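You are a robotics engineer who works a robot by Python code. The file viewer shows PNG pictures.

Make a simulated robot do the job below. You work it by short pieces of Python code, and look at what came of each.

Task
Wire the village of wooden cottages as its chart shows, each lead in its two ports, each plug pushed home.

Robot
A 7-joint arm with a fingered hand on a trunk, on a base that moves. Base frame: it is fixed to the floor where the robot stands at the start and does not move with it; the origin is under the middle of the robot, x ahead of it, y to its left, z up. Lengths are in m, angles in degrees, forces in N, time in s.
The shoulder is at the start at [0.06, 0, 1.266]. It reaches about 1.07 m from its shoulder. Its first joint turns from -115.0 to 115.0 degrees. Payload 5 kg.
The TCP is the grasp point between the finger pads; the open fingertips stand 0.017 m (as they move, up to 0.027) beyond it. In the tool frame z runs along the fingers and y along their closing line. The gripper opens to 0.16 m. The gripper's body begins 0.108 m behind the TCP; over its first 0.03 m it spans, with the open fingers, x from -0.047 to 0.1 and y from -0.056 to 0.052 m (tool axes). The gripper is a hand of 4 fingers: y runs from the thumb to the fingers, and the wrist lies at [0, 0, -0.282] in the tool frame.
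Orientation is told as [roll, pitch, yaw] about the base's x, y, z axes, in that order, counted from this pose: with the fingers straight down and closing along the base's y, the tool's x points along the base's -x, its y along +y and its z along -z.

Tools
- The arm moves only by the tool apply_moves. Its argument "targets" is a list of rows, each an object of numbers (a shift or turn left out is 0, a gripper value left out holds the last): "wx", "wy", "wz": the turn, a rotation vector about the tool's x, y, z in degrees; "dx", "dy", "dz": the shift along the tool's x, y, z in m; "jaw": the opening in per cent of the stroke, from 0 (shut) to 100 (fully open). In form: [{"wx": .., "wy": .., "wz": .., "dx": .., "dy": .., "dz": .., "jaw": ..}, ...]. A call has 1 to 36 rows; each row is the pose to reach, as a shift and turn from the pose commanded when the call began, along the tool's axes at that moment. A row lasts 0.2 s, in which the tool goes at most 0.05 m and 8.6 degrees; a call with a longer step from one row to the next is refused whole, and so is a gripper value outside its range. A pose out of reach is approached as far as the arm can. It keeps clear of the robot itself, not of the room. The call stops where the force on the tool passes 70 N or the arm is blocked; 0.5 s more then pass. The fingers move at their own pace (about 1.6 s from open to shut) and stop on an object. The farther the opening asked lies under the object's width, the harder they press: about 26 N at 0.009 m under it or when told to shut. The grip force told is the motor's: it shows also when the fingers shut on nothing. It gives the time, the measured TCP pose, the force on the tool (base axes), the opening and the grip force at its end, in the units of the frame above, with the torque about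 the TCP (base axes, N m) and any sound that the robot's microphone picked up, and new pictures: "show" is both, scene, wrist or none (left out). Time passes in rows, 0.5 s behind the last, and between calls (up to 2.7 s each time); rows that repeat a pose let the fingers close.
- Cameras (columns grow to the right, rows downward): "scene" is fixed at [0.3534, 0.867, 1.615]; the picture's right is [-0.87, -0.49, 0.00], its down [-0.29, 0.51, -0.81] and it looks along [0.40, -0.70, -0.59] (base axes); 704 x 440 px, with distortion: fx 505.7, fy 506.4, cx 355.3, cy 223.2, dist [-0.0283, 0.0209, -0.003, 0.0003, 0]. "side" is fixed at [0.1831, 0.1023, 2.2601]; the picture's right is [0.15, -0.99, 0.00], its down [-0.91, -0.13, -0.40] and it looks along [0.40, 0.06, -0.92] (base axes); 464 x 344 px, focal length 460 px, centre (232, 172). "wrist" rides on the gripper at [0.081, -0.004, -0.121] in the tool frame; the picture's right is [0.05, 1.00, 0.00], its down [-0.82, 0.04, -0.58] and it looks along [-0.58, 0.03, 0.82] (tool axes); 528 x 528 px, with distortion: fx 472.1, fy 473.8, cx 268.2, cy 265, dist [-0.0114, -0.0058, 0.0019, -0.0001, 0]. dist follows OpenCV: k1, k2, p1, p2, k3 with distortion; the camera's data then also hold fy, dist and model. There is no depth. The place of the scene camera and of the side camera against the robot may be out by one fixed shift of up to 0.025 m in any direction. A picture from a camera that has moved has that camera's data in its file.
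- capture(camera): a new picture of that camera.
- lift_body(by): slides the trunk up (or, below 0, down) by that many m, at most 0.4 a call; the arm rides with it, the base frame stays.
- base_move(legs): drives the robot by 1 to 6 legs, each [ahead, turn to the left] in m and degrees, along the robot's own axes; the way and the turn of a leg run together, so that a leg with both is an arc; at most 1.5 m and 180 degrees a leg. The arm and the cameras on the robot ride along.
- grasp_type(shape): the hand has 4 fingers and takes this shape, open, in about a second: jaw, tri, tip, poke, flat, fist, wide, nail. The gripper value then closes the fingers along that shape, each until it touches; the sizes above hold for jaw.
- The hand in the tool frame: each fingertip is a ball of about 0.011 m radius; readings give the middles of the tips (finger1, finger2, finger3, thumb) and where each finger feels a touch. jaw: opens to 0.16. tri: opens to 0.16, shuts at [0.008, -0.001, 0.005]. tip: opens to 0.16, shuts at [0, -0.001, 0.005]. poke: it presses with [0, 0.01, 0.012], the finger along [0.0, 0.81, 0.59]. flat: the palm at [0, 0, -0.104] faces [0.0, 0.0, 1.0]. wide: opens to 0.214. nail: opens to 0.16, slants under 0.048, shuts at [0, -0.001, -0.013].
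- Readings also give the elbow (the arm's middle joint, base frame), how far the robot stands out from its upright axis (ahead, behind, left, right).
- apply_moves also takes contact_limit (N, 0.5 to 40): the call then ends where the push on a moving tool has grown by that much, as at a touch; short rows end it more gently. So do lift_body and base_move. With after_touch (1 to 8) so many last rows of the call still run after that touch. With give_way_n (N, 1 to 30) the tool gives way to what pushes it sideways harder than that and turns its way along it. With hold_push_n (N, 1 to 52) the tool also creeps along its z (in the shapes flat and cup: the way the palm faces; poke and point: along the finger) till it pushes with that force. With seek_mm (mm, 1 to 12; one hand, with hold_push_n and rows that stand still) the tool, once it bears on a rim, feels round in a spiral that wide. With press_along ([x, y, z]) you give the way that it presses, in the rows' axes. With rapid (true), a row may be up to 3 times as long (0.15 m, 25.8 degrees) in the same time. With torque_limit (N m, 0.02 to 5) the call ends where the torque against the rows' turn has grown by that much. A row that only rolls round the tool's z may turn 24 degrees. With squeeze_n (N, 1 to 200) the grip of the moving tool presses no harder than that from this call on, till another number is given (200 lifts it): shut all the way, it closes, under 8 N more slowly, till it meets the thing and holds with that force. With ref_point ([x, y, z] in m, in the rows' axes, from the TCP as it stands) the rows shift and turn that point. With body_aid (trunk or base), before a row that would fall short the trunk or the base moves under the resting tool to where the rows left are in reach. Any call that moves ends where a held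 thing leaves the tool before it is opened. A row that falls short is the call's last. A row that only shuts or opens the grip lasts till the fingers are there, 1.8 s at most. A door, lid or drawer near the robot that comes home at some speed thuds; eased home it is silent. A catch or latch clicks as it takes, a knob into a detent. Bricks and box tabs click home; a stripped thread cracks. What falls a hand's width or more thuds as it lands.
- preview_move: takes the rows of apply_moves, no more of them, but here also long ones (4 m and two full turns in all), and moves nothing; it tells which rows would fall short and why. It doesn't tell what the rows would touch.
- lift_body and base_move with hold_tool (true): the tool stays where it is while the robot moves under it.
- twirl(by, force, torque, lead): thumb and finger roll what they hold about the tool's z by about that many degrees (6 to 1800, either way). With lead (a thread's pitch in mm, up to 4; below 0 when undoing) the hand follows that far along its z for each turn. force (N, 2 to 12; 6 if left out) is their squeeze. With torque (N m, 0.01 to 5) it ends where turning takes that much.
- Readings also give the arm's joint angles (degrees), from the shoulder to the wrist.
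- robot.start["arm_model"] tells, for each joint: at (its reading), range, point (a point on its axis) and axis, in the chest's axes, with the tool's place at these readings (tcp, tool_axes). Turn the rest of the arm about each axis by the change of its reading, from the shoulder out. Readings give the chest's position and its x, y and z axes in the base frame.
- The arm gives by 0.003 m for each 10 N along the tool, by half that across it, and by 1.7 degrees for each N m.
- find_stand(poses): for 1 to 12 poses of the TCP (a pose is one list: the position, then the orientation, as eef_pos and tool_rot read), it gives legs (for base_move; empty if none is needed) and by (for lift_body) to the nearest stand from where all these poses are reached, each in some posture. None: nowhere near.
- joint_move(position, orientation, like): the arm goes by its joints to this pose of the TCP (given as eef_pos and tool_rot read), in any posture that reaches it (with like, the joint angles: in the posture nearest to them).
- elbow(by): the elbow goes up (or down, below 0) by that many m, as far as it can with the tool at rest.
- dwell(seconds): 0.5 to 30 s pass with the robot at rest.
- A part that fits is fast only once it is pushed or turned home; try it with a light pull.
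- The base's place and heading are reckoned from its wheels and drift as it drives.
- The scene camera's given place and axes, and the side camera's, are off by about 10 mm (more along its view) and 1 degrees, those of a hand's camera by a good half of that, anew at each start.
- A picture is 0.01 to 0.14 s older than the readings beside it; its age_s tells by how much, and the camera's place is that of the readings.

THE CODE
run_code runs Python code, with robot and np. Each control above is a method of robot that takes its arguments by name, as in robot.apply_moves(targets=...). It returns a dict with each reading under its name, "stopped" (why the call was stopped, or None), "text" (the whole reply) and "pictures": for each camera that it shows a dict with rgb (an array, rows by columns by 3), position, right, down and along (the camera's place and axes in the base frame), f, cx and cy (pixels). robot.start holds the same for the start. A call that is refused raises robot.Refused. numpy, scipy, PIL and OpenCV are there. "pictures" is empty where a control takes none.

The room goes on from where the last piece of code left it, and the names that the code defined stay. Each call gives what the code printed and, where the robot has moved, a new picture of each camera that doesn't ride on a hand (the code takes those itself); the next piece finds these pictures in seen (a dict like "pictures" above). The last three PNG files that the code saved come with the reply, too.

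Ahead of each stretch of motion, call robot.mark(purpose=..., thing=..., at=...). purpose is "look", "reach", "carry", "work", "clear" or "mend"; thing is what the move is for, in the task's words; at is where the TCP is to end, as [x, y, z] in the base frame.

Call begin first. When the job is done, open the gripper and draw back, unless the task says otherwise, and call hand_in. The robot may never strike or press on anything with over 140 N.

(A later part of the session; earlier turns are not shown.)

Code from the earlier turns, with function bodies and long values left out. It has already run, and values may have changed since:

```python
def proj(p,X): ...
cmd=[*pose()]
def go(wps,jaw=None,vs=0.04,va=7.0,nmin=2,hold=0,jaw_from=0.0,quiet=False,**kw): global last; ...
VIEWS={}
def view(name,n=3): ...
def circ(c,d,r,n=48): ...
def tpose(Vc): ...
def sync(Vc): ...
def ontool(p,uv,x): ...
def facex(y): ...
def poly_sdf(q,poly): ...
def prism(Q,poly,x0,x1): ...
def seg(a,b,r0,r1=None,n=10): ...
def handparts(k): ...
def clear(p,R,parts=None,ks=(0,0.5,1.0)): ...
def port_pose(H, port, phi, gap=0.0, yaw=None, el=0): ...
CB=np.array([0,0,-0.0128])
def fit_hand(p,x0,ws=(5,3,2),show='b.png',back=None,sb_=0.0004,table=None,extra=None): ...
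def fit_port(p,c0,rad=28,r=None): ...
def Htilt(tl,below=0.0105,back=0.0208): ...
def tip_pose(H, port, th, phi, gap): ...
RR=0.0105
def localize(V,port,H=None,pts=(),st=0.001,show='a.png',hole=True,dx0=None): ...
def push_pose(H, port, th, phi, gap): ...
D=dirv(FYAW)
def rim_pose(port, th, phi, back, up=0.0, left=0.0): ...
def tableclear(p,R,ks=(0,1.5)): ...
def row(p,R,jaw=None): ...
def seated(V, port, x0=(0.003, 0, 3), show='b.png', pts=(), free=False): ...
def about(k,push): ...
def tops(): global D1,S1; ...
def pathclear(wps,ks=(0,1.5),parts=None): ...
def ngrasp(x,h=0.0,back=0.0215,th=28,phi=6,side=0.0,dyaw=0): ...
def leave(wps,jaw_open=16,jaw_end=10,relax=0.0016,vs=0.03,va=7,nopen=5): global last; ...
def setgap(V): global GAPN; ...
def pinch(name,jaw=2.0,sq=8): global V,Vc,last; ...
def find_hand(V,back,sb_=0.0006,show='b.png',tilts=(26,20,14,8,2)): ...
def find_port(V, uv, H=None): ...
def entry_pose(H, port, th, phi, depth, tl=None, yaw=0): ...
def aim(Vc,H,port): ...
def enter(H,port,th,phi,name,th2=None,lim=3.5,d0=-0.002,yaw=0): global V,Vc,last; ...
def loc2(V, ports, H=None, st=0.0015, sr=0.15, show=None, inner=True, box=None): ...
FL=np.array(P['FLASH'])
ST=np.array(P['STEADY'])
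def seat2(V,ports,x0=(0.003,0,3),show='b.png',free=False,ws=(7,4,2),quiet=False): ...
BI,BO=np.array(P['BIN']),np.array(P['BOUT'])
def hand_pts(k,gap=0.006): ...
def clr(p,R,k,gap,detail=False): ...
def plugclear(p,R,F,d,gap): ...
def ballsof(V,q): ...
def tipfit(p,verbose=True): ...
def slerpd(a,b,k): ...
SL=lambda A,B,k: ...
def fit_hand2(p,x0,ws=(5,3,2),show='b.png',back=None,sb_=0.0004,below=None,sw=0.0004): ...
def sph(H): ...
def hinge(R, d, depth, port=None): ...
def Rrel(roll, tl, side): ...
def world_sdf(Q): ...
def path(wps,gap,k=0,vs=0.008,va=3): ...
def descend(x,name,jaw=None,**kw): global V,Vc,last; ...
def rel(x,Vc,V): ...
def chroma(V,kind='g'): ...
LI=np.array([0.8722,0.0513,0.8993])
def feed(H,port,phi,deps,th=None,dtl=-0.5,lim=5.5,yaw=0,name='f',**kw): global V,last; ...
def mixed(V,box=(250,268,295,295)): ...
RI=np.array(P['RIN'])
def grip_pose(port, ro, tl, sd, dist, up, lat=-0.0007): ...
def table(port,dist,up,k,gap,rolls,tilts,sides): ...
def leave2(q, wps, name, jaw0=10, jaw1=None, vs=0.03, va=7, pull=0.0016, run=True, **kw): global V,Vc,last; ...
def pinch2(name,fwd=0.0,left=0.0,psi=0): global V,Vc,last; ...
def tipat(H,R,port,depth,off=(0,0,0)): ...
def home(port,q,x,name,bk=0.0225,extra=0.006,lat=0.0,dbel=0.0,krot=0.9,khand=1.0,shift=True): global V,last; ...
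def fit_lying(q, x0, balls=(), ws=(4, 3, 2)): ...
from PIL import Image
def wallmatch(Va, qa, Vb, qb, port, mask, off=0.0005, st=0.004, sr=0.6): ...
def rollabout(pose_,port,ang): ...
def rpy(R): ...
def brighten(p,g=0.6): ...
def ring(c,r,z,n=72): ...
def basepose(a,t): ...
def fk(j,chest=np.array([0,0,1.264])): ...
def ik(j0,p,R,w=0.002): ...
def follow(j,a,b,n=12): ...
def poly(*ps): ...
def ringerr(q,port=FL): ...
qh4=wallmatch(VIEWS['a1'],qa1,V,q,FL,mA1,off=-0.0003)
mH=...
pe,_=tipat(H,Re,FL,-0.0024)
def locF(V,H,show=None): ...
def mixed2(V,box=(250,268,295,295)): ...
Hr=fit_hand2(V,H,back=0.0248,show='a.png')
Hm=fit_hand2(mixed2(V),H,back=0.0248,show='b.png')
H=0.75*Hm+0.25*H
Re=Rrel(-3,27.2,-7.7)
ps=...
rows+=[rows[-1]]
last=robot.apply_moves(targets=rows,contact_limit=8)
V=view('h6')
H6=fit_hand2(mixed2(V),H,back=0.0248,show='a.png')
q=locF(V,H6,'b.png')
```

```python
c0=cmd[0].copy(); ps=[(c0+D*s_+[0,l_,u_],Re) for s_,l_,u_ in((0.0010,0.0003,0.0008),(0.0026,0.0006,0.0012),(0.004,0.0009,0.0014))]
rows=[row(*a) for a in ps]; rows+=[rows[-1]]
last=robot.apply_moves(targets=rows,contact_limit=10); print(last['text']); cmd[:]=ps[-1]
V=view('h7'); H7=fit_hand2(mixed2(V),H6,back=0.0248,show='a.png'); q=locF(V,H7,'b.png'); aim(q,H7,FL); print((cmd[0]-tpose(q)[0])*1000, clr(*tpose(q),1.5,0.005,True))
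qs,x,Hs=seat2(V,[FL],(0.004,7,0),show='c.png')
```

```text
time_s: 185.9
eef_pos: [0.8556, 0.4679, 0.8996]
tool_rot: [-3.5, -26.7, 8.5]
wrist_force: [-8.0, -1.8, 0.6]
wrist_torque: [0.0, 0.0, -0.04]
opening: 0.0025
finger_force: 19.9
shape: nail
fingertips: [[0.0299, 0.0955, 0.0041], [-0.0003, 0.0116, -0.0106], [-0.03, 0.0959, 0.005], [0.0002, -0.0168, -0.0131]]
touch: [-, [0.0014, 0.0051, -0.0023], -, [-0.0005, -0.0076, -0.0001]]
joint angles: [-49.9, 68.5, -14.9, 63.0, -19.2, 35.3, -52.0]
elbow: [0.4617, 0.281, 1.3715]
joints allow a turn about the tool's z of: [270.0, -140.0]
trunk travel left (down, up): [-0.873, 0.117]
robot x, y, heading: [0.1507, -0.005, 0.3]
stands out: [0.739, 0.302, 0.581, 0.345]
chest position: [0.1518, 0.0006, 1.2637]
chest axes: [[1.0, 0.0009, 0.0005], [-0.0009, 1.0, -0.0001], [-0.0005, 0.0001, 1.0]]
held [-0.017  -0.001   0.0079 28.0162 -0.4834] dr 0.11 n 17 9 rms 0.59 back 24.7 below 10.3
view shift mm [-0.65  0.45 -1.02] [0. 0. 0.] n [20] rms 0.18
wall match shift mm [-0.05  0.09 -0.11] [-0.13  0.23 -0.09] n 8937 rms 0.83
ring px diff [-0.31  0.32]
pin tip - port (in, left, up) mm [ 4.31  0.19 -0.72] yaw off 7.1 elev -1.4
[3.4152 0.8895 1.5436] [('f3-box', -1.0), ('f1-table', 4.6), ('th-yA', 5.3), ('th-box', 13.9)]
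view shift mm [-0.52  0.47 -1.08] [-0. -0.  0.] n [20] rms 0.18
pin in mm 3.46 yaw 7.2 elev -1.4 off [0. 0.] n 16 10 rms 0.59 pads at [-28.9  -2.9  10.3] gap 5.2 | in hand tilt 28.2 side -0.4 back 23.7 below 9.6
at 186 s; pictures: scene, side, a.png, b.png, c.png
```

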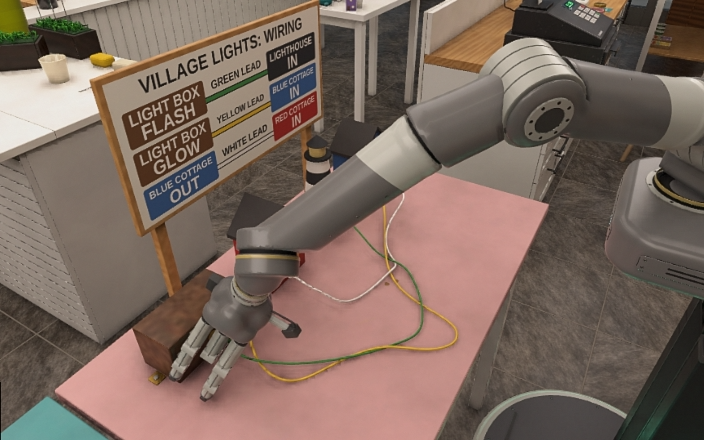

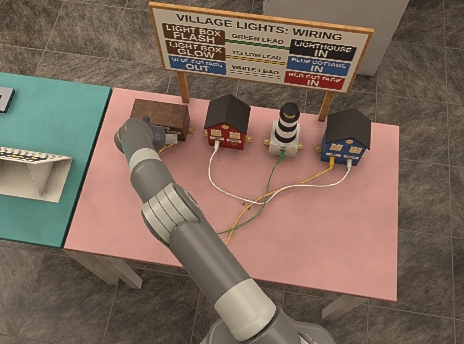

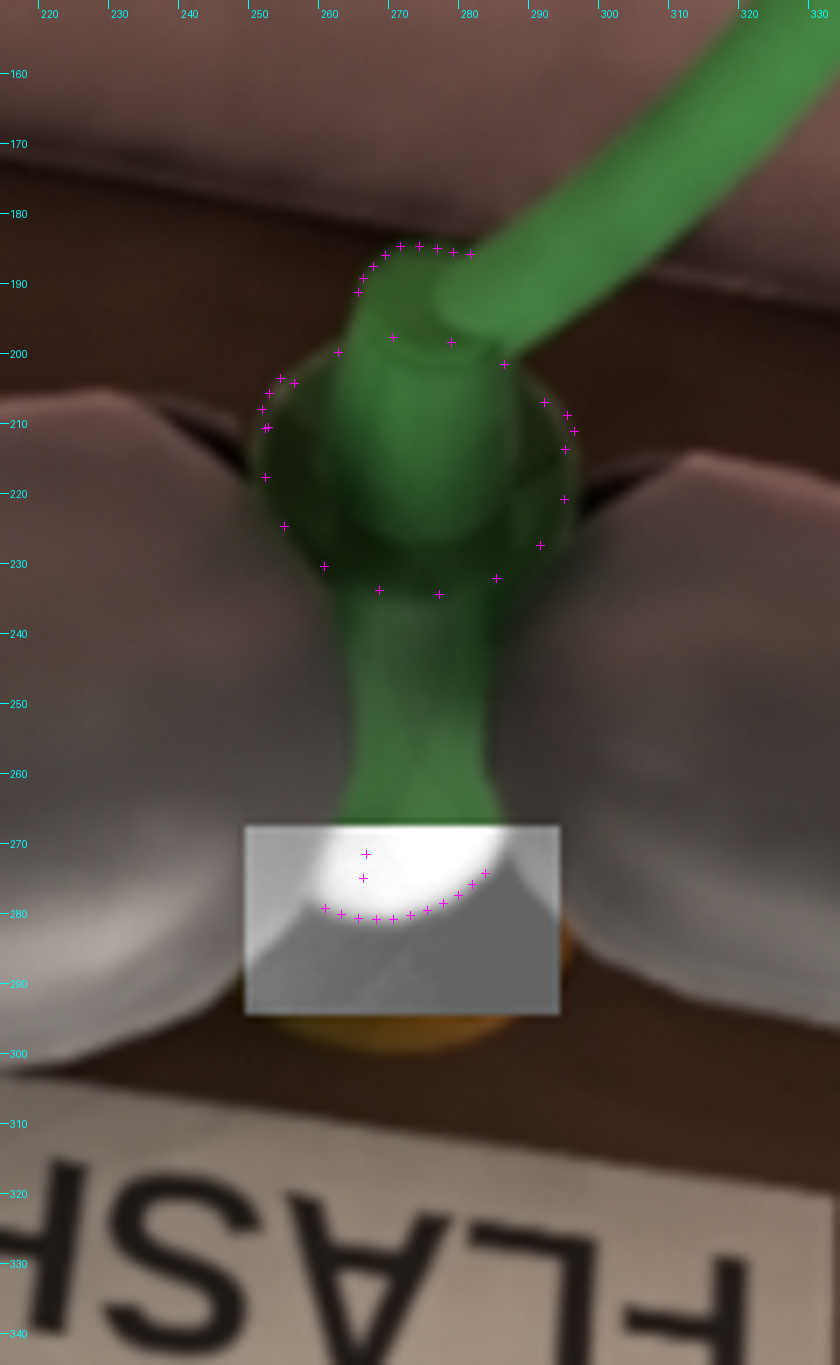

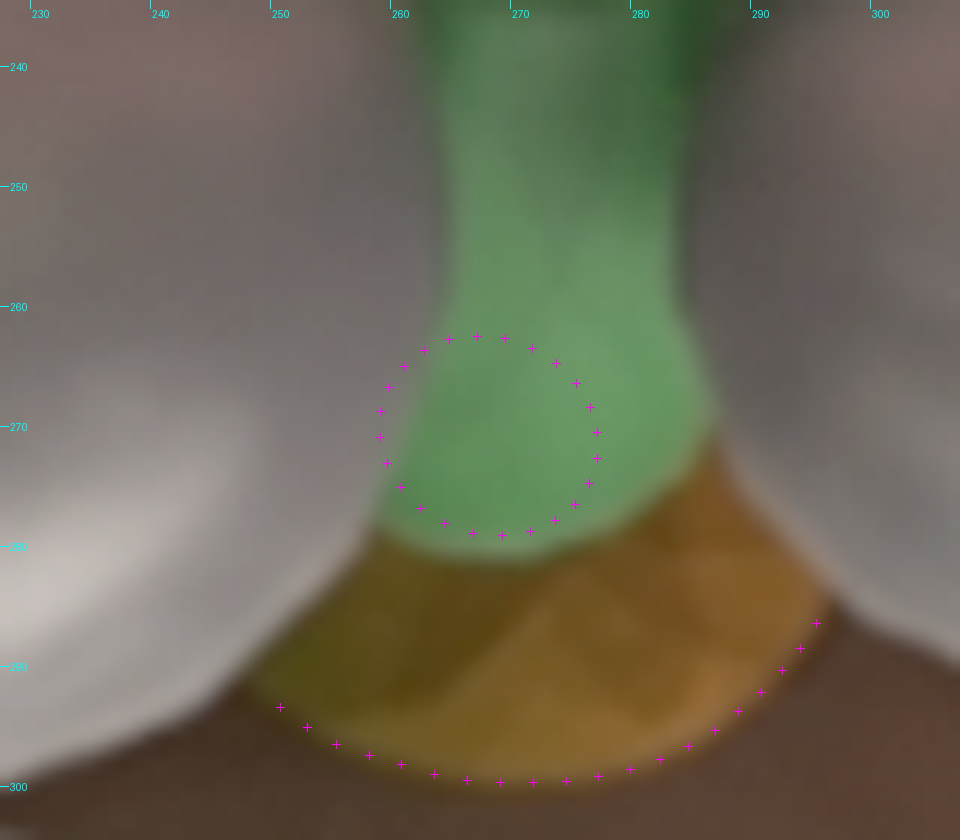

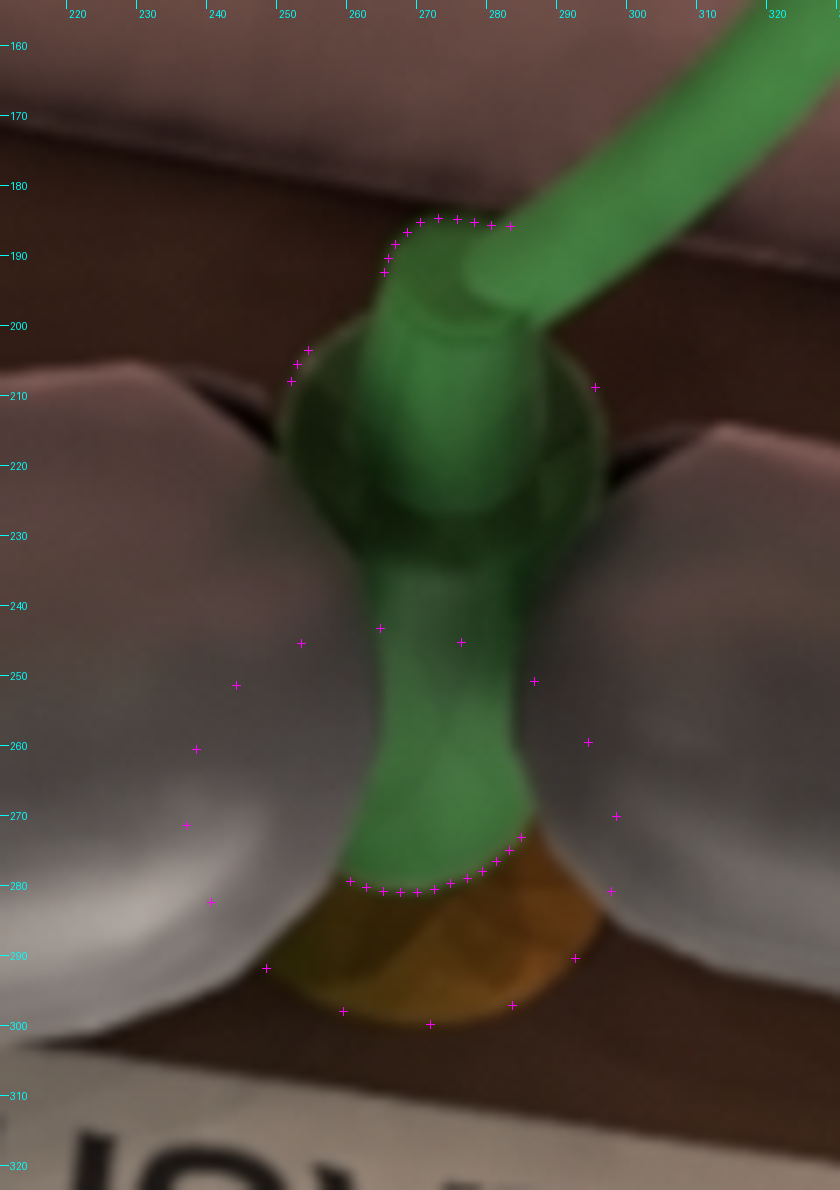

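```python
for nm,ports,y0 in (('w5',[BO],6),('w6',[BO],6),('w7',[BO],6),('w8',[BO],3),('g7',[LI],0),('g8',[LI],0),('g9',[LI],0),('v5',[RI],2),('v6',[RI],2),('v7',[RI],0),('h6',[FL],7),('h7',[FL],7)):
    try:
        print(nm,VIEWS[nm]['tcp'],VIEWS[nm]['tips'][1]); seat2(VIEWS[nm],ports,(0.0035,y0,0),show=None)
    except Exception as e: print(e)
```

```text
w5 [ 0.8432 -0.1696  0.8986] [ 0.0002  0.0122 -0.0112]
view shift mm [-0.72  1.45 -1.54] [-0. -0. -0.] n [19] rms 0.07
pin in mm 1.88 yaw 6.9 elev -1.7 off [-0.  0.] n 16 9 rms 0.63 pads at [-30.   -2.8  11. ] gap 4.7 | in hand tilt 28.2 side 0.2 back 23.3 below 10.1
w6 [ 0.8449 -0.169   0.9006] [-0.0007  0.0134 -0.011 ]
view shift mm [-0.68  0.87 -1.8 ] [-0. -0. -0.] n [18] rms 0.1
pin in mm 3.32 yaw 7.3 elev -1.2 off [-0.  0.] n 17 9 rms 0.75 pads at [-30.   -3.3  11.9] gap 4.9 | in hand tilt 27.2 side 0.4 back 24.7 below 11.2
w7 [ 0.8452 -0.1686  0.9007] [ 0.0002  0.0122 -0.0096]
view shift mm [-0.43  0.48 -0.72] [-0. -0.  0.] n [19] rms 0.11
pin in mm 3.66 yaw 6.4 elev -1.5 off [-0.  0.] n 16 9 rms 0.74 pads at [-28.9  -2.7  11.5] gap 4.9 | in hand tilt 27.7 side -0.2 back 24.0 below 10.7
w8 [ 0.846  -0.1657  0.8883] [-0.0006  0.0196 -0.0114]
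view shift mm [ 0.37  0.61 -1.05] [-0.   -0.   -0.01] n [37] rms 0.16
pin in mm 3.32 yaw 4.3 elev -0.1 off [0. 0.] n 55 10 rms 0.56 pads at [-28.3  -1.   -0.5] gap 16.4 | in hand tilt 31.3 side -6.0 back 22.6 below -0.8
g7 [0.8516 0.0527 0.8976] [ 0.0007  0.0118 -0.0111]
view shift mm [-0.12  0.77  0.12] [-0. -0. -0.] n [23] rms 0.14
pin in mm -0.12 yaw 3.2 elev -1.4 off [-0. -0.] n 20 9 rms 1.49 pads at [-26.4  -3.4   7.9] gap 4.9 | in hand tilt 25.9 side 0.4 back 17.7 below 7.5
g8 [0.854  0.0521 0.8986] [-0.0005  0.0107 -0.0107]
view shift mm [ 0.2  -1.01  0.02] [-0. -0.  0.] n [17] rms 0.17
pin in mm 5.40 yaw -0.3 elev 4.0 off [ 0. -0.] n 34 10 rms 0.88 pads at [-20.3  -3.6  10.9] gap 4.6 | in hand tilt 11.4 side 0.3 back 15.9 below 13.1
g9 [0.8484 0.0565 0.8858] [-0.0002  0.0193 -0.0104]
view shift mm [ 0.18  0.43 -1.06] [-0.   -0.    0.02] n [52] rms 0.17
pin in mm 5.71 yaw -0.6 elev 5.1 off [0. 0.] n 86 11 rms 0.65 pads at [-28.3   0.8  -2. ] gap 17.5 | in hand tilt 11.8 side 1.1 back 25.0 below 0.8
v5 [0.8503 0.2696 0.8989] [-0.0003  0.0125 -0.0111]
view shift mm [-0.17  1.17 -0.12] [ 0.  0. -0.] n [22] rms 0.13
pin in mm 2.17 yaw 1.8 elev -0.8 off [0. 0.] n 18 5 rms 0.69 pads at [-30.1  -3.5  10.1] gap 5.1 | in hand tilt 25.1 side -1.1 back 23.5 below 10.0
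v6 [0.8529 0.2704 0.8995] [-0.0003  0.0125 -0.0111]
view shift mm [-0.56  1.75 -0.88] [ 0. -0. -0.] n [19] rms 0.16
pin in mm 4.27 yaw 1.5 elev -1.3 off [-0.  0.] n 18 8 rms 0.44 pads at [-28.2  -3.6  10.5] gap 5.0 | in hand tilt 25.5 side -1.4 back 23.8 below 10.2
v7 [0.8549 0.2742 0.8919] [ 0.0006  0.019  -0.0122]
view shift mm [-0.29  1.65 -0.72] [ 0.  0. -0.] n [36] rms 0.12
pin in mm 4.17 yaw 0.8 elev -1.5 off [-0.  0.] n 54 10 rms 0.54 pads at [-27.5   0.8   1.2] gap 16.9 | in hand tilt 33.2 side -5.3 back 22.6 below -0.2
h6 [0.8543 0.4662 0.8986] [-0.0002  0.0139 -0.0118]
view shift mm [-0.3   1.77  0.54] [-0. -0.  0.] n [23] rms 0.16
pin in mm 1.33 yaw 7.7 elev 0.1 off [-0.  0.] n 18 10 rms 0.69 pads at [-30.8  -3.4   9. ] gap 5.3 | in hand tilt 26.7 side -0.1 back 23.3 below 9.1
h7 [0.8556 0.4679 0.8996] [-0.0003  0.0116 -0.0106]
view shift mm [-0.52  0.47 -1.08] [-0. -0.  0.] n [20] rms 0.18
pin in mm 3.45 yaw 7.2 elev -1.4 off [0. 0.] n 16 10 rms 0.59 pads at [-28.9  -2.9  10.3] gap 5.2 | in hand tilt 28.2 side -0.4 back 23.7 below 9.6
at 186 s; pictures: none, as the robot has not moved
```

```python
c1=(cmd[0]+D*0.0013+[0,0.0005,0.0],Re)
last=robot.apply_moves(targets=[row(*c1)]*2); print(last['text']); cmd[:]=c1
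V=view('h8'); qs,x,Hs=seat2(V,[FL],(0.004,7,-1),show='a.png'); q=locF(V,Hs); aim(q,Hs,FL); print((cmd[0]-tpose(q)[0])*1000, clr(*tpose(q),1.5,0.005,True))
```

```text
time_s: 186.4
eef_pos: [0.8558, 0.4681, 0.8997]
tool_rot: [-3.5, -26.7, 8.5]
wrist_force: [-8.5, -3.2, 0.0]
wrist_torque: [0.01, -0.01, -0.04]
opening: 0.0025
finger_force: 20.0
shape: nail
fingertips: [[0.0299, 0.0955, 0.0041], [-0.0003, 0.0116, -0.0106], [-0.03, 0.0959, 0.005], [0.0002, -0.0168, -0.0131]]
touch: [-, [0.0011, 0.005, -0.0026], -, [-0.0007, -0.0079, -0.0012]]
joint angles: [-49.9, 68.6, -14.9, 62.8, -19.3, 35.5, -52.1]
elbow: [0.4591, 0.2794, 1.3701]
joints allow a turn about the tool's z of: [270.0, -140.0]
trunk travel left (down, up): [-0.873, 0.117]
robot x, y, heading: [0.1507, -0.005, 0.2]
stands out: [0.739, 0.302, 0.581, 0.345]
chest position: [0.1516, 0.0004, 1.2637]
chest axes: [[1.0, 0.0008, 0.0006], [-0.0008, 1.0, 0.0], [-0.0006, 0.0, 1.0]]
view shift mm [-0.64  0.44 -1.13] [-0. -0.  0.] n [20] rms 0.17
pin in mm 3.68 yaw 6.7 elev -1.3 off [0. 0.] n 18 10 rms 0.55 pads at [-28.7  -2.4  10.3] gap 5.7 | in hand tilt 28.2 side -0.9 back 23.7 below 9.7
view shift mm [-1.06  0.38 -0.95] [-0. -0.  0.] n [20] rms 0.16
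wall match shift mm [ 0.26  0.14 -0.26] [-0.14  0.26 -0.11] n 8937 rms 0.83
ring px diff [-0.35  0.28]
pin tip - port (in, left, up) mm [ 3.52  0.07 -0.09] yaw off 6.6 elev -1.6
[4.5069 1.1147 1.5232] [('f3-box', -1.0), ('f1-table', 4.6), ('th-yA', 5.5), ('th-box', 13.8)]
at 186 s; pictures: scene, side, a.png
```

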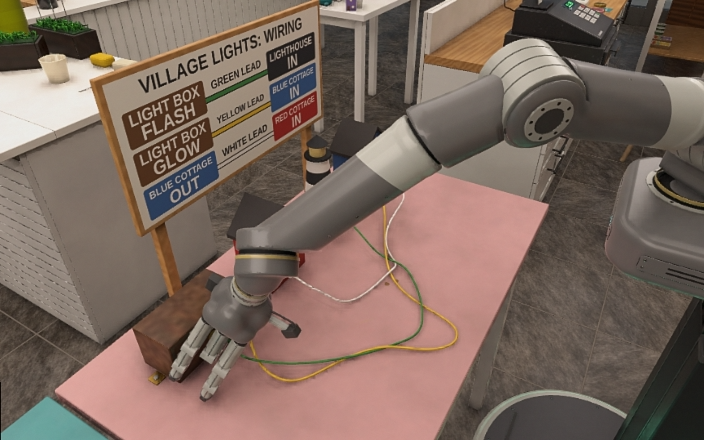

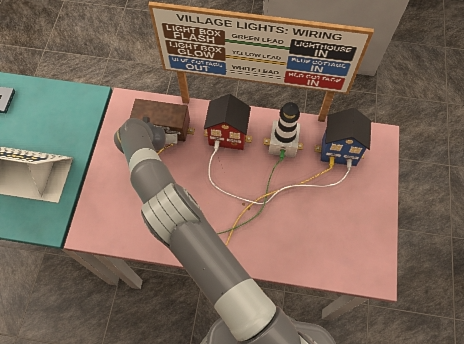

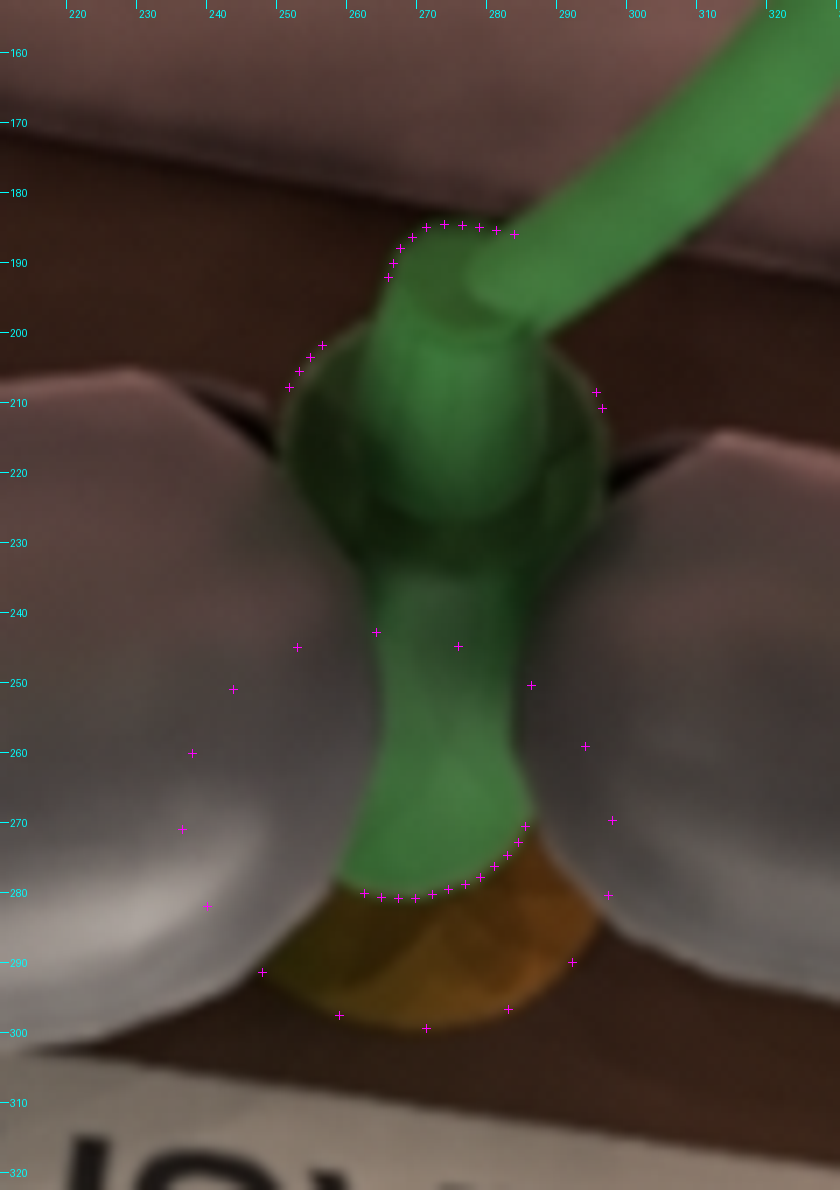

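```python
qh8=q; res=[]
for tl in (12,16,20,24,28):
  for sd in (-8,-10,-12,-14):
    for ro in (-2,-4,-6,-8,-10):
      for up in (0.0005,0.0025):
        a=grip_pose(FL,ro,tl,sd,0.0290,up); a=(a[0]+[0,-0.0015,0],a[1]); b=grip_pose(FL,ro,tl,sd,0.0228,up)
        c=[clr(*a,0,0.0145),clr(*b,1.0,0.009),clr(*b,1.5,0.009),clr(*b,0,0.015)]
        cc=[]
        for pp,k,gp in ((a,0,0.0145),(b,1.0,0.009),(b,1.5,0.009),(b,0,0.015)):
            cc+=clr(*pp,k,gp,True)
        dd={}
        for n_,v in cc: dd[n_]=min(dd.get(n_,99),v)
        res.append((tl,sd,ro,up,dd))
sc=lambda dd:min(dd.get('th-yA',9),dd.get('f3-box',9),dd.get('f1-table',9)+3,*[v for k,v in dd.items() if k not in('th-yA','f3-box','f1-table')])
for r in sorted(res,key=lambda r:-sc(r[4]))[:25]: print(r[:4],round(sc(r[4]),1),sorted(r[4].items(),key=lambda kv:kv[1])[:4])
```

```text
(12, -12, -6, 0.0025) 0.9 [('f1-table', -1.5), ('th-yA', 0.9), ('th-box', 1.2), ('f3-box', 2.2)]
(16, -14, -6, 0.0025) -0.1 [('f1-table', -3.1), ('th-box', 0.4), ('th-yA', 0.8), ('f3-box', 5.7)]
(16, -12, -6, 0.0025) -0.3 [('f1-table', -3.3), ('th-yA', 0.7), ('th-box', 1.9), ('f3-box', 2.6)]
(12, -14, -6, 0.0025) -0.3 [('f1-table', -1.4), ('th-box', -0.3), ('th-yA', 1.0), ('f3-box', 5.4)]
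(12, -14, -4, 0.0025) -0.4 [('th-yA', -0.4), ('th-box', -0.3), ('f1-table', 1.6), ('f3-box', 5.4)]
(16, -10, -6, 0.0025) -0.5 [('f1-table', -3.5), ('f3-box', -0.4), ('th-yA', 0.6), ('th-box', 3.4)]
(12, -12, -4, 0.0025) -0.6 [('th-yA', -0.6), ('th-box', 1.2), ('f1-table', 1.5), ('f3-box', 2.2)]
(12, -14, -6, 0.0005) -0.6 [('f1-table', -3.4), ('th-yA', -0.6), ('th-box', -0.3), ('f3-box', 5.3)]
(16, -14, -4, 0.0025) -0.7 [('th-yA', -0.7), ('f1-table', -0.2), ('th-box', 0.4), ('f3-box', 5.8)]
(12, -12, -6, 0.0005) -0.8 [('f1-table', -3.5), ('th-yA', -0.8), ('th-box', 1.2), ('f3-box', 2.1)]
(16, -12, -4, 0.0025) -0.8 [('th-yA', -0.8), ('f1-table', -0.3), ('th-box', 1.9), ('f3-box', 2.7)]
(12, -10, -6, 0.0025) -0.9 [('f1-table', -1.7), ('f3-box', -0.9), ('th-yA', 0.8), ('th-box', 2.6)]
(16, -10, -4, 0.0025) -0.9 [('th-yA', -0.9), ('f1-table', -0.4), ('f3-box', -0.4), ('th-box', 3.4)]
(12, -10, -4, 0.0025) -1.0 [('f3-box', -1.0), ('th-yA', -0.7), ('f1-table', 1.4), ('th-box', 2.6)]
(12, -10, -6, 0.0005) -1.0 [('f1-table', -3.7), ('f3-box', -1.0), ('th-yA', -0.9), ('th-box', 2.6)]
(20, -14, -4, 0.0025) -1.0 [('f1-table', -1.8), ('th-yA', -1.0), ('th-box', 1.1), ('f3-box', 6.0)]
(20, -12, -4, 0.0025) -1.1 [('f1-table', -1.9), ('th-yA', -1.1), ('th-box', 2.6), ('f3-box', 3.0)]
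(20, -10, -4, 0.0025) -1.2 [('f1-table', -2.0), ('th-yA', -1.2), ('f3-box', -0.0), ('th-box', 4.1)]
(12, -14, -8, 0.0025) -1.3 [('f1-table', -4.3), ('th-box', -0.3), ('th-yA', 2.5), ('f3-box', 5.4)]
(24, -14, -4, 0.0025) -1.3 [('f1-table', -3.3), ('th-yA', -1.3), ('th-box', 1.8), ('f3-box', 6.1)]
(24, -12, -4, 0.0025) -1.4 [('f1-table', -3.4), ('th-yA', -1.4), ('f3-box', 3.2), ('th-box', 3.3)]
(12, -12, -8, 0.0025) -1.5 [('f1-table', -4.5), ('th-box', 1.2), ('f3-box', 2.2), ('th-yA', 2.4)]
(24, -10, -4, 0.0025) -1.5 [('f1-table', -3.5), ('th-yA', -1.5), ('f3-box', 0.3), ('th-box', 4.8)]
(12, -10, -8, 0.0025) -1.7 [('f1-table', -4.7), ('f3-box', -0.9), ('th-yA', 2.3), ('th-box', 2.6)]
(28, -14, -4, 0.0025) -1.7 [('f1-table', -4.7), ('th-yA', -1.7), ('th-box', 2.5), ('f3-box', 6.2)]
at 186 s; pictures: none, as the robot has not moved
```

```python
p,R=tpose(qh8)
g2=grip_pose(FL,-6,18,-9.5,0.0292,0.0018); g2=(g2[0]+[0,-0.0014,0],g2[1])
w0=(p+D*0.0003,R)
def lerp(a,b,kp,kr):
    # the pads' middle moves by kp, the hand turns by kr
    Rm=SL(a[1],b[1],kr); ca,cb=a[0]+a[1]@CB,b[0]+b[1]@CB; return ca*(1-kp)+cb*kp-Rm@CB,Rm
seqg=[w0,lerp(w0,g2,0.15,0.3),lerp(w0,g2,0.5,0.7),lerp(w0,g2,0.85,0.95),g2]
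for g in seqg: print((g[0]+g[1]@CB-FL).round(4),[clr(*g,k,0.0144,True)[:3] for k in (0.5,0)])
sv=list(cmd); cmd[:]=w0; print(robot.preview_move(targets=[row(*g) for g in seqg])['text'][:200]); cmd[:]=sv
```

```text
[-0.0286 -0.0019  0.0104] [[('th-yA', 3.5), ('th-box', 12.9), ('f1-table', 14.6)], [('th-yA', 3.5), ('th-box', 12.9), ('f2-box', 19.3)]]
[-0.0287 -0.0017  0.0091] [[('th-yA', 3.4), ('th-box', 12.1), ('f1-table', 12.9)], [('th-yA', 3.4), ('th-box', 12.1), ('f1-table', 19.0)]]
[-0.0289 -0.001   0.0061] [[('th-yA', 2.2), ('f1-table', 9.4), ('th-box', 11.1)], [('th-yA', 2.2), ('th-box', 11.1), ('f1-table', 15.5)]]
[-0.0292 -0.0004  0.003 ] [[('th-yA', 0.7), ('f1-table', 6.2), ('th-box', 10.6)], [('th-yA', 0.7), ('th-box', 10.6), ('f1-table', 12.3)]]
[-0.0293 -0.0001  0.0017] [[('th-yA', -0.1), ('f1-table', 4.9), ('th-box', 10.5)], [('th-yA', -0.1), ('th-box', 10.5), ('f1-table', 11.0)]]
every row is in reach
fingertips at the last pose, as now bent (base frame): [[0.817, 0.558, 0.868], [0.853, 0.482, 0.9], [0.873, 0.568, 0.885], [0.857, 0.455, 0.905]]
at 186 s; pictures: scene, side
```

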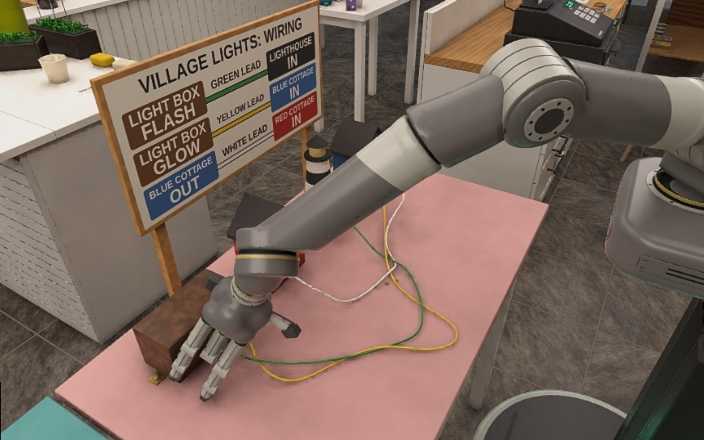

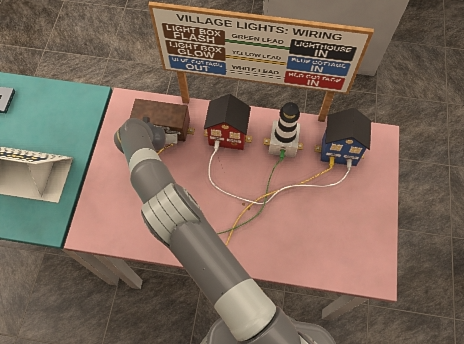

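```python
g2=grip_pose(FL,-6.5,18,-9.5,0.0292,0.0020); g2=(g2[0]+[0,-0.0013,0],g2[1])
seqg=[w0,w0,lerp(w0,g2,0.2,0.35),lerp(w0,g2,0.65,0.8),g2]
robot.mark(purpose="work",thing="green lead's second plug: firm grip for the push home",at=[float(v) for v in g2[0].round(3)])
cmd[0]=cmd[0]-np.array([0.0002,0.00065,0.0013]); cmd[1]=R
last=robot.apply_moves(targets=[row(*g,jaw=9) for g in seqg]); print(last['text']); cmd[:]=g2
V=view('h9'); qs,x,Hs=seat2(V,[FL],(0.0035,4,0),show='a.png'); Image.fromarray(V['rgb']).save('c.png')
```

```text
time_s: 187.9
eef_pos: [0.854, 0.4691, 0.8909]
tool_rot: [-6.8, -17.2, 11.0]
wrist_force: [-0.8, -0.7, 0.4]
wrist_torque: [0.01, 0.02, 0.02]
opening: 0.0154
finger_force: 0.1
shape: nail
fingertips: [[0.0304, 0.1208, -0.012], [0.0002, 0.0177, -0.0127], [-0.0295, 0.1218, -0.0116], [0.0001, -0.0203, -0.0133]]
joint angles: [-45.4, 74.5, -10.2, 47.5, -21.6, 55.5, -67.0]
elbow: [0.4855, 0.2656, 1.3312]
joints allow a turn about the tool's z of: [270.0, -110.0]
trunk travel left (down, up): [-0.873, 0.117]
robot x, y, heading: [0.1507, -0.005, 0.2]
stands out: [0.723, 0.302, 0.612, 0.345]
chest position: [0.152, -0.0008, 1.2643]
chest axes: [[1.0, 0.0008, -0.0001], [-0.0008, 1.0, -0.0004], [0.0001, 0.0004, 1.0]]
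view shift mm [-0.94  1.08 -0.2 ] [-0. -0. -0.] n [41] rms 0.13
pin in mm 3.39 yaw 5.5 elev -0.2 off [0. 0.] n 59 9 rms 0.47 pads at [-30.2  -0.6   3.5] gap 15.2 | in hand tilt 18.0 side -4.3 back 24.5 below 3.7
at 188 s; pictures: scene, side, a.png, c.png
```

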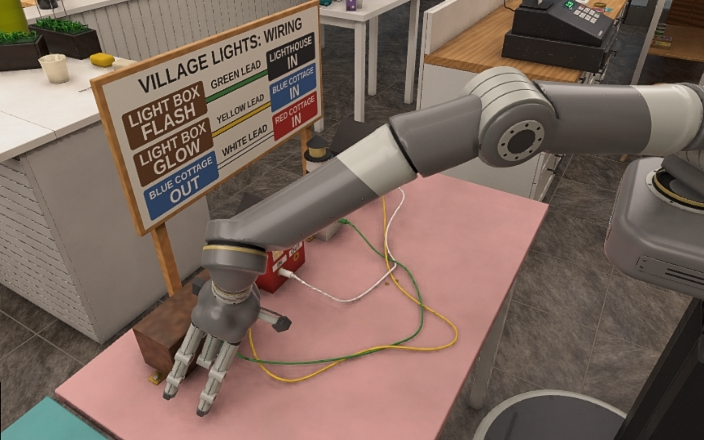

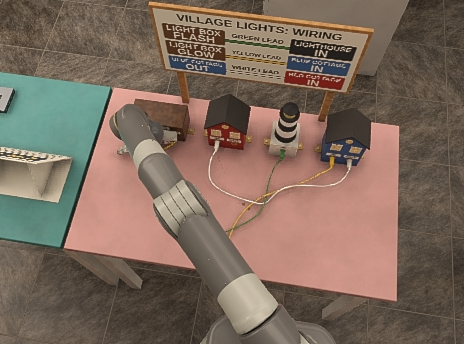

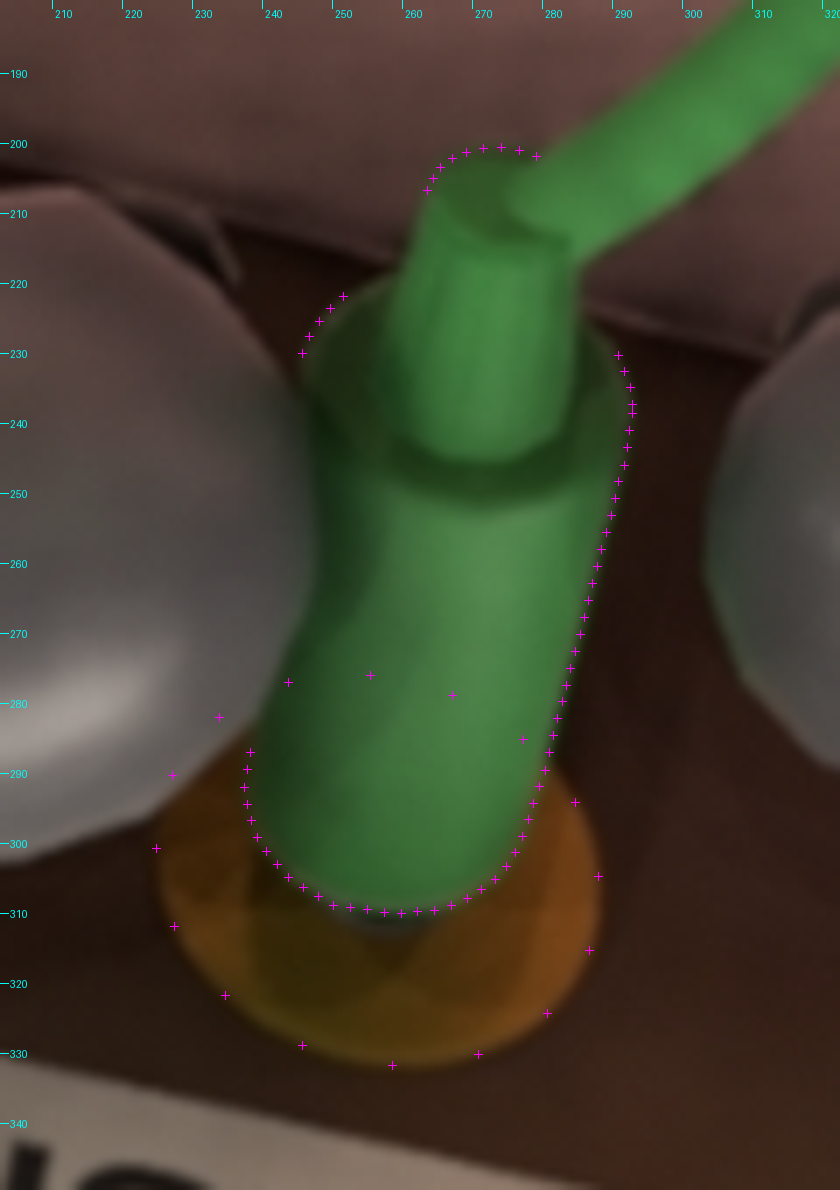

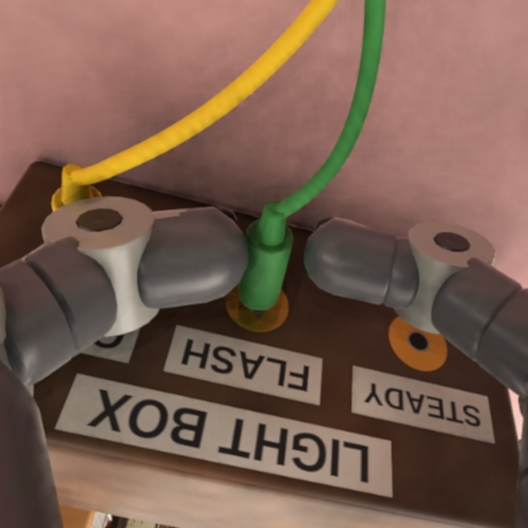

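```python
mH2=poly([(192,304),(240,307),(300,316),(334,318),(334,368),(188,358)],[(112,360),(396,380),(398,438),(108,418)])
qh9=loc2(V,[FL,ST],Hs,st=0.003); qs,x,Hs=seat2(V,[FL,ST],(0.0035,5,0),show=None)
p,R=tpose(qs); print(clr(p,R,0,0.0152,True))
pc=p+[0,0,-0.0017]; print('before closing',clr(pc,R,0,0.0152,True)); 
ph=pc+D*(0.009-x[0]+0.002)+[0,0.0009,0]
for k in (0.7,1,1.5): print('home',k,clr(ph,R,k,0.009,True))
```

```text
view shift mm [-0.07  1.2  -0.7 ] [-0.11  0.    0.04] n [43, 39] rms 0.32
view shift mm [-0.08  1.2  -0.69] [-0.12 -0.    0.04] n [41, 39] rms 0.32
pin in mm 3.24 yaw 5.5 elev -1.0 off [0. 0.] n 59 9 rms 0.39 pads at [-29.3  -0.5   3.1] gap 15.2 | in hand tilt 18.7 side -4.1 back 23.5 below 2.8
[('th-yA', 1.2), ('th-box', 10.4), ('f1-table', 10.8), ('f3-box', 19.4)]
before closing [('th-yA', -0.2), ('f1-table', 9.1), ('th-box', 10.4), ('f3-box', 19.4)]
home 0.7 [('f1-table', 1.0), ('th-yA', 2.1), ('th-box', 3.1), ('f3-box', 7.1)]
home 1 [('f1-table', -2.1), ('th-yA', 2.1), ('th-box', 3.1), ('f3-box', 4.3)]
home 1.5 [('f1-table', -6.5), ('f3-box', -2.1), ('th-yA', 2.1), ('th-box', 3.1)]
at 188 s; pictures: none, as the robot has not moved
```

```python
sync(qs); p,R=cmd; pc=p+[0,0,-0.0014]; rem=0.009-x[0]+0.0065
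ps=[(pc+D*s_+[0,l_,0],R) for s_,l_ in ((0.001,0.0005),(0.003,0.0009),(0.0055,0.001),(0.008,0.001),(0.0102,0.001),(rem,0.001))]
robot.mark(purpose="work",thing="green lead's second plug: push home in light box FLASH",at=[0.861,0.470,0.890])
rows=[row(pc,R),row(pc,R,0),row(pc,R,0)]+[row(*a) for a in ps]
last=robot.apply_moves(targets=rows,contact_limit=22,squeeze_n=200); print(last['text']); cmd[:]=ps[-1]
V=view('h10'); qs,x,Hs=seat2(V,[FL,ST],(0.009,0,-1),show='a.png'); Image.fromarray(V['rgb']).save('c.png'); print((cmd[0]-tpose(qs)[0])*1000)
```

```text
time_s: 190.5
eef_pos: [0.8609, 0.47, 0.8891]
tool_rot: [-6.1, -16.7, 10.4]
wrist_force: [-13.7, -5.0, 3.0]
wrist_torque: [0.38, 0.06, -0.05]
opening: 0.0065
finger_force: 25.9
shape: nail
fingertips: [[0.0303, 0.1016, 0.0017], [0.0002, 0.0115, -0.0127], [-0.03, 0.095, 0.0043], [0.0002, -0.0168, -0.0139]]
touch: [[0.0345, 0.1049, 0.0086], [0.0007, 0.0051, -0.0105], [-0.034, 0.0865, 0.0066], [-0.0022, -0.0071, -0.0102]]
joint angles: [-44.3, 76.4, -9.7, 43.9, -21.5, 57.4, -68.3]
elbow: [0.4934, 0.2635, 1.3184]
joints allow a turn about the tool's z of: [270.0, -110.0]
trunk travel left (down, up): [-0.873, 0.117]
robot x, y, heading: [0.1506, -0.005, 0.3]
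stands out: [0.74, 0.302, 0.582, 0.345]
chest position: [0.1499, -0.0009, 1.2635]
chest axes: [[1.0, 0.0009, 0.0012], [-0.0009, 1.0, 0.0003], [-0.0012, -0.0003, 1.0]]
heard: snap
view shift mm [-0.94  1.68 -0.86] [-0.08  0.    0.04] n [33, 23] rms 0.1
pin in mm 9.12 yaw 1.6 elev 1.6 off [0. 0.] n 31 9 rms 0.66 pads at [-22.3  -0.6   1.3] gap 5.2 | in hand tilt 16.1 side -8.1 back 22.5 below 2.1
[ 5.4822 -0.1306  0.5417]
at 191 s; pictures: scene, side, a.png, c.png
```

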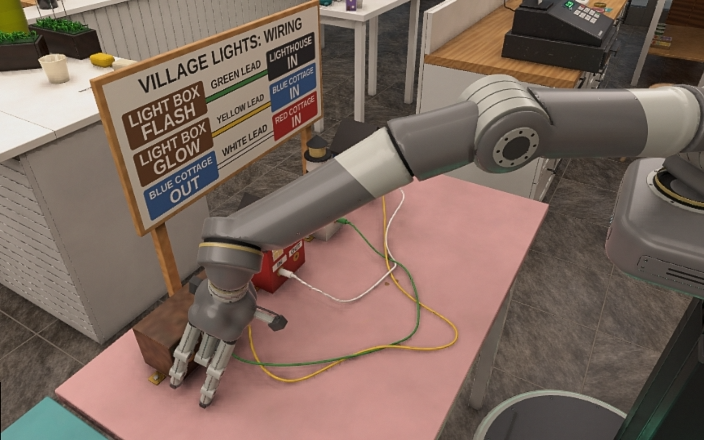

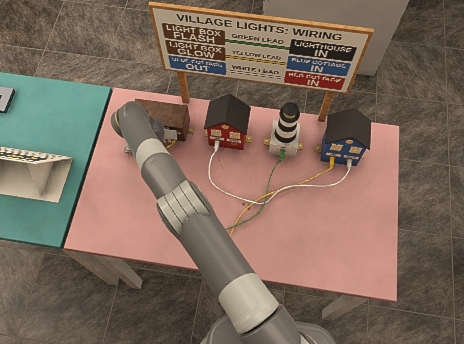

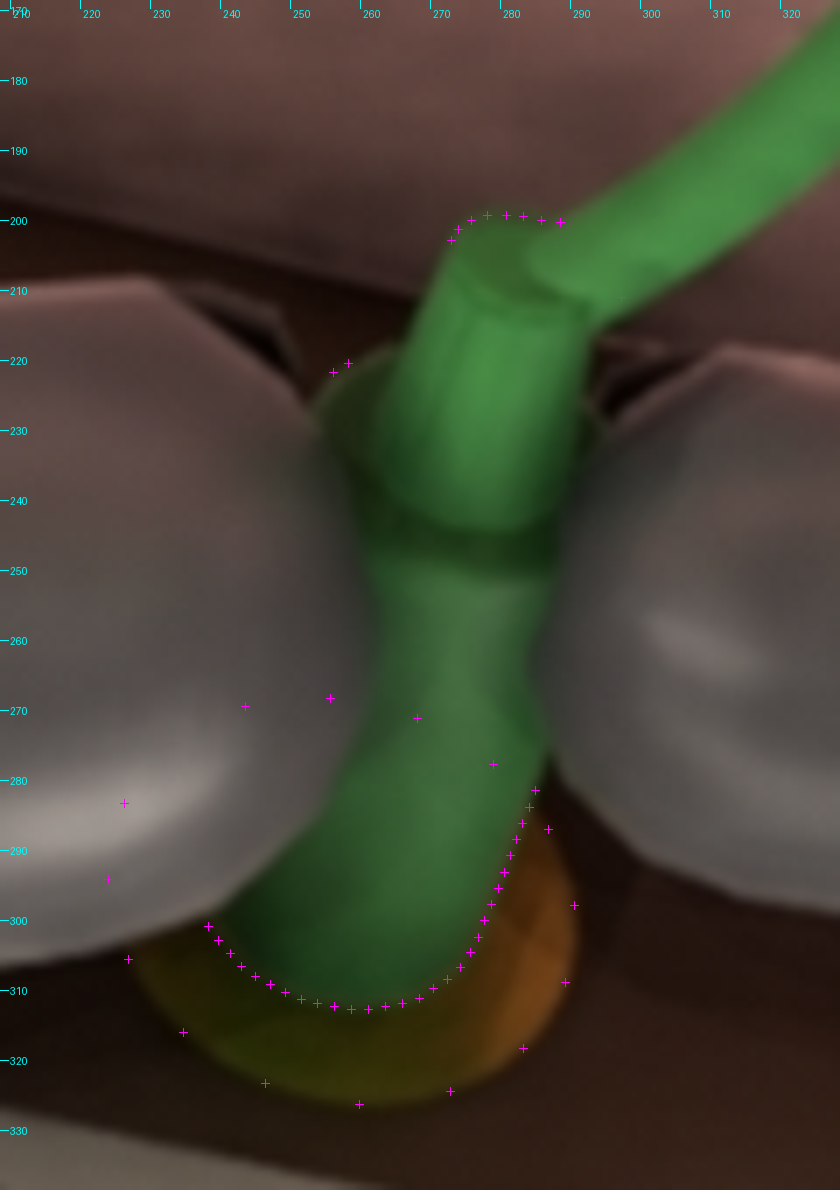

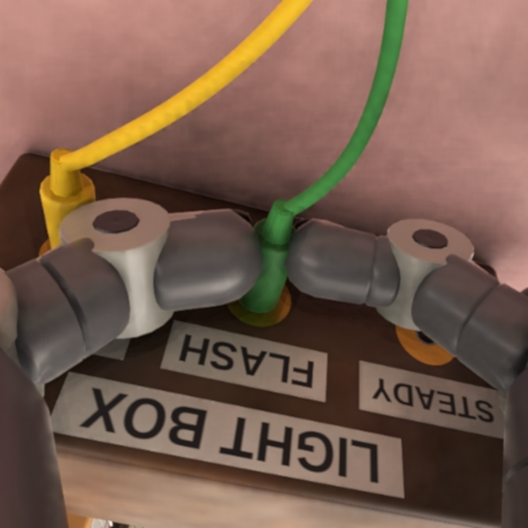

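```python
robot.mark(purpose="work",thing="green lead's second plug: light pull check",at=[0.859,0.470,0.889])
go([(cmd[0]-D*0.0086,cmd[1])],vs=0.004,hold=2)
V=view('h11'); qs,x,Hs=seat2(V,[FL,ST],(0.009,0,-1),show='a.png'); Image.fromarray(V['rgb']).save('c.png'); print((cmd[0]-tpose(qs)[0])*1000)
```

```text
5 rows time_s: 191.6
eef_pos: [0.8595, 0.4702, 0.891]
tool_rot: [-6.1, -17.0, 10.3]
wrist_force: [4.2, -0.1, 2.5]
mean force: [3.85, -0.06, 2.38]
wrist_torque: [0.3, 0.2, -0.15]
opening: 0.0065
finger_force: 26.2
shape: nail
fingertips: [[0.0301, 0.1008, 0.0026], [0.0002, 0.0115, -0.0127], [-0.03, 0.095, 0.0043], [0.0002, -0.0168, -0.0139]]
touch: [[0.0344, 0.105, 0.0096], [0.0012, 0.0054, -0.0111], [-0.035, 0.0859, 0.0065], [-0.0008, -0.0066, -0.0097]]
joint angles: [-44.7, 75.4, -9.8, 45.6, -21.4, 56.2, -67.5]
elbow: [0.4888, 0.2641, 1.3226]
joints allow a turn about the tool's z of: [270.0, -110.0]
trunk travel left (down, up): [-0.873, 0.117]
robot x, y, heading: [0.1509, -0.005, 0.2]
stands out: [0.739, 0.302, 0.583, 0.345]
chest position: [0.152, -0.001, 1.263]
chest axes: [[1.0, 0.0002, -0.0002], [-0.0002, 1.0, -0.0001], [0.0002, 0.0001, 1.0]]
err mm [ 2.5019 -0.8891  1.7213]
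view shift mm [-1.27  1.63 -0.36] [-0.04 -0.    0.03] n [32, 21] rms 0.12
pin in mm 8.95 yaw 2.3 elev 0.5 off [0. 0.] n 29 10 rms 0.71 pads at [-23.  -1.   2.] gap 5.0 | in hand tilt 17.5 side -7.1 back 23.0 below 2.3
[-2.486   0.4526 -0.2346]
at 192 s; pictures: scene, side, a.png, c.png
```

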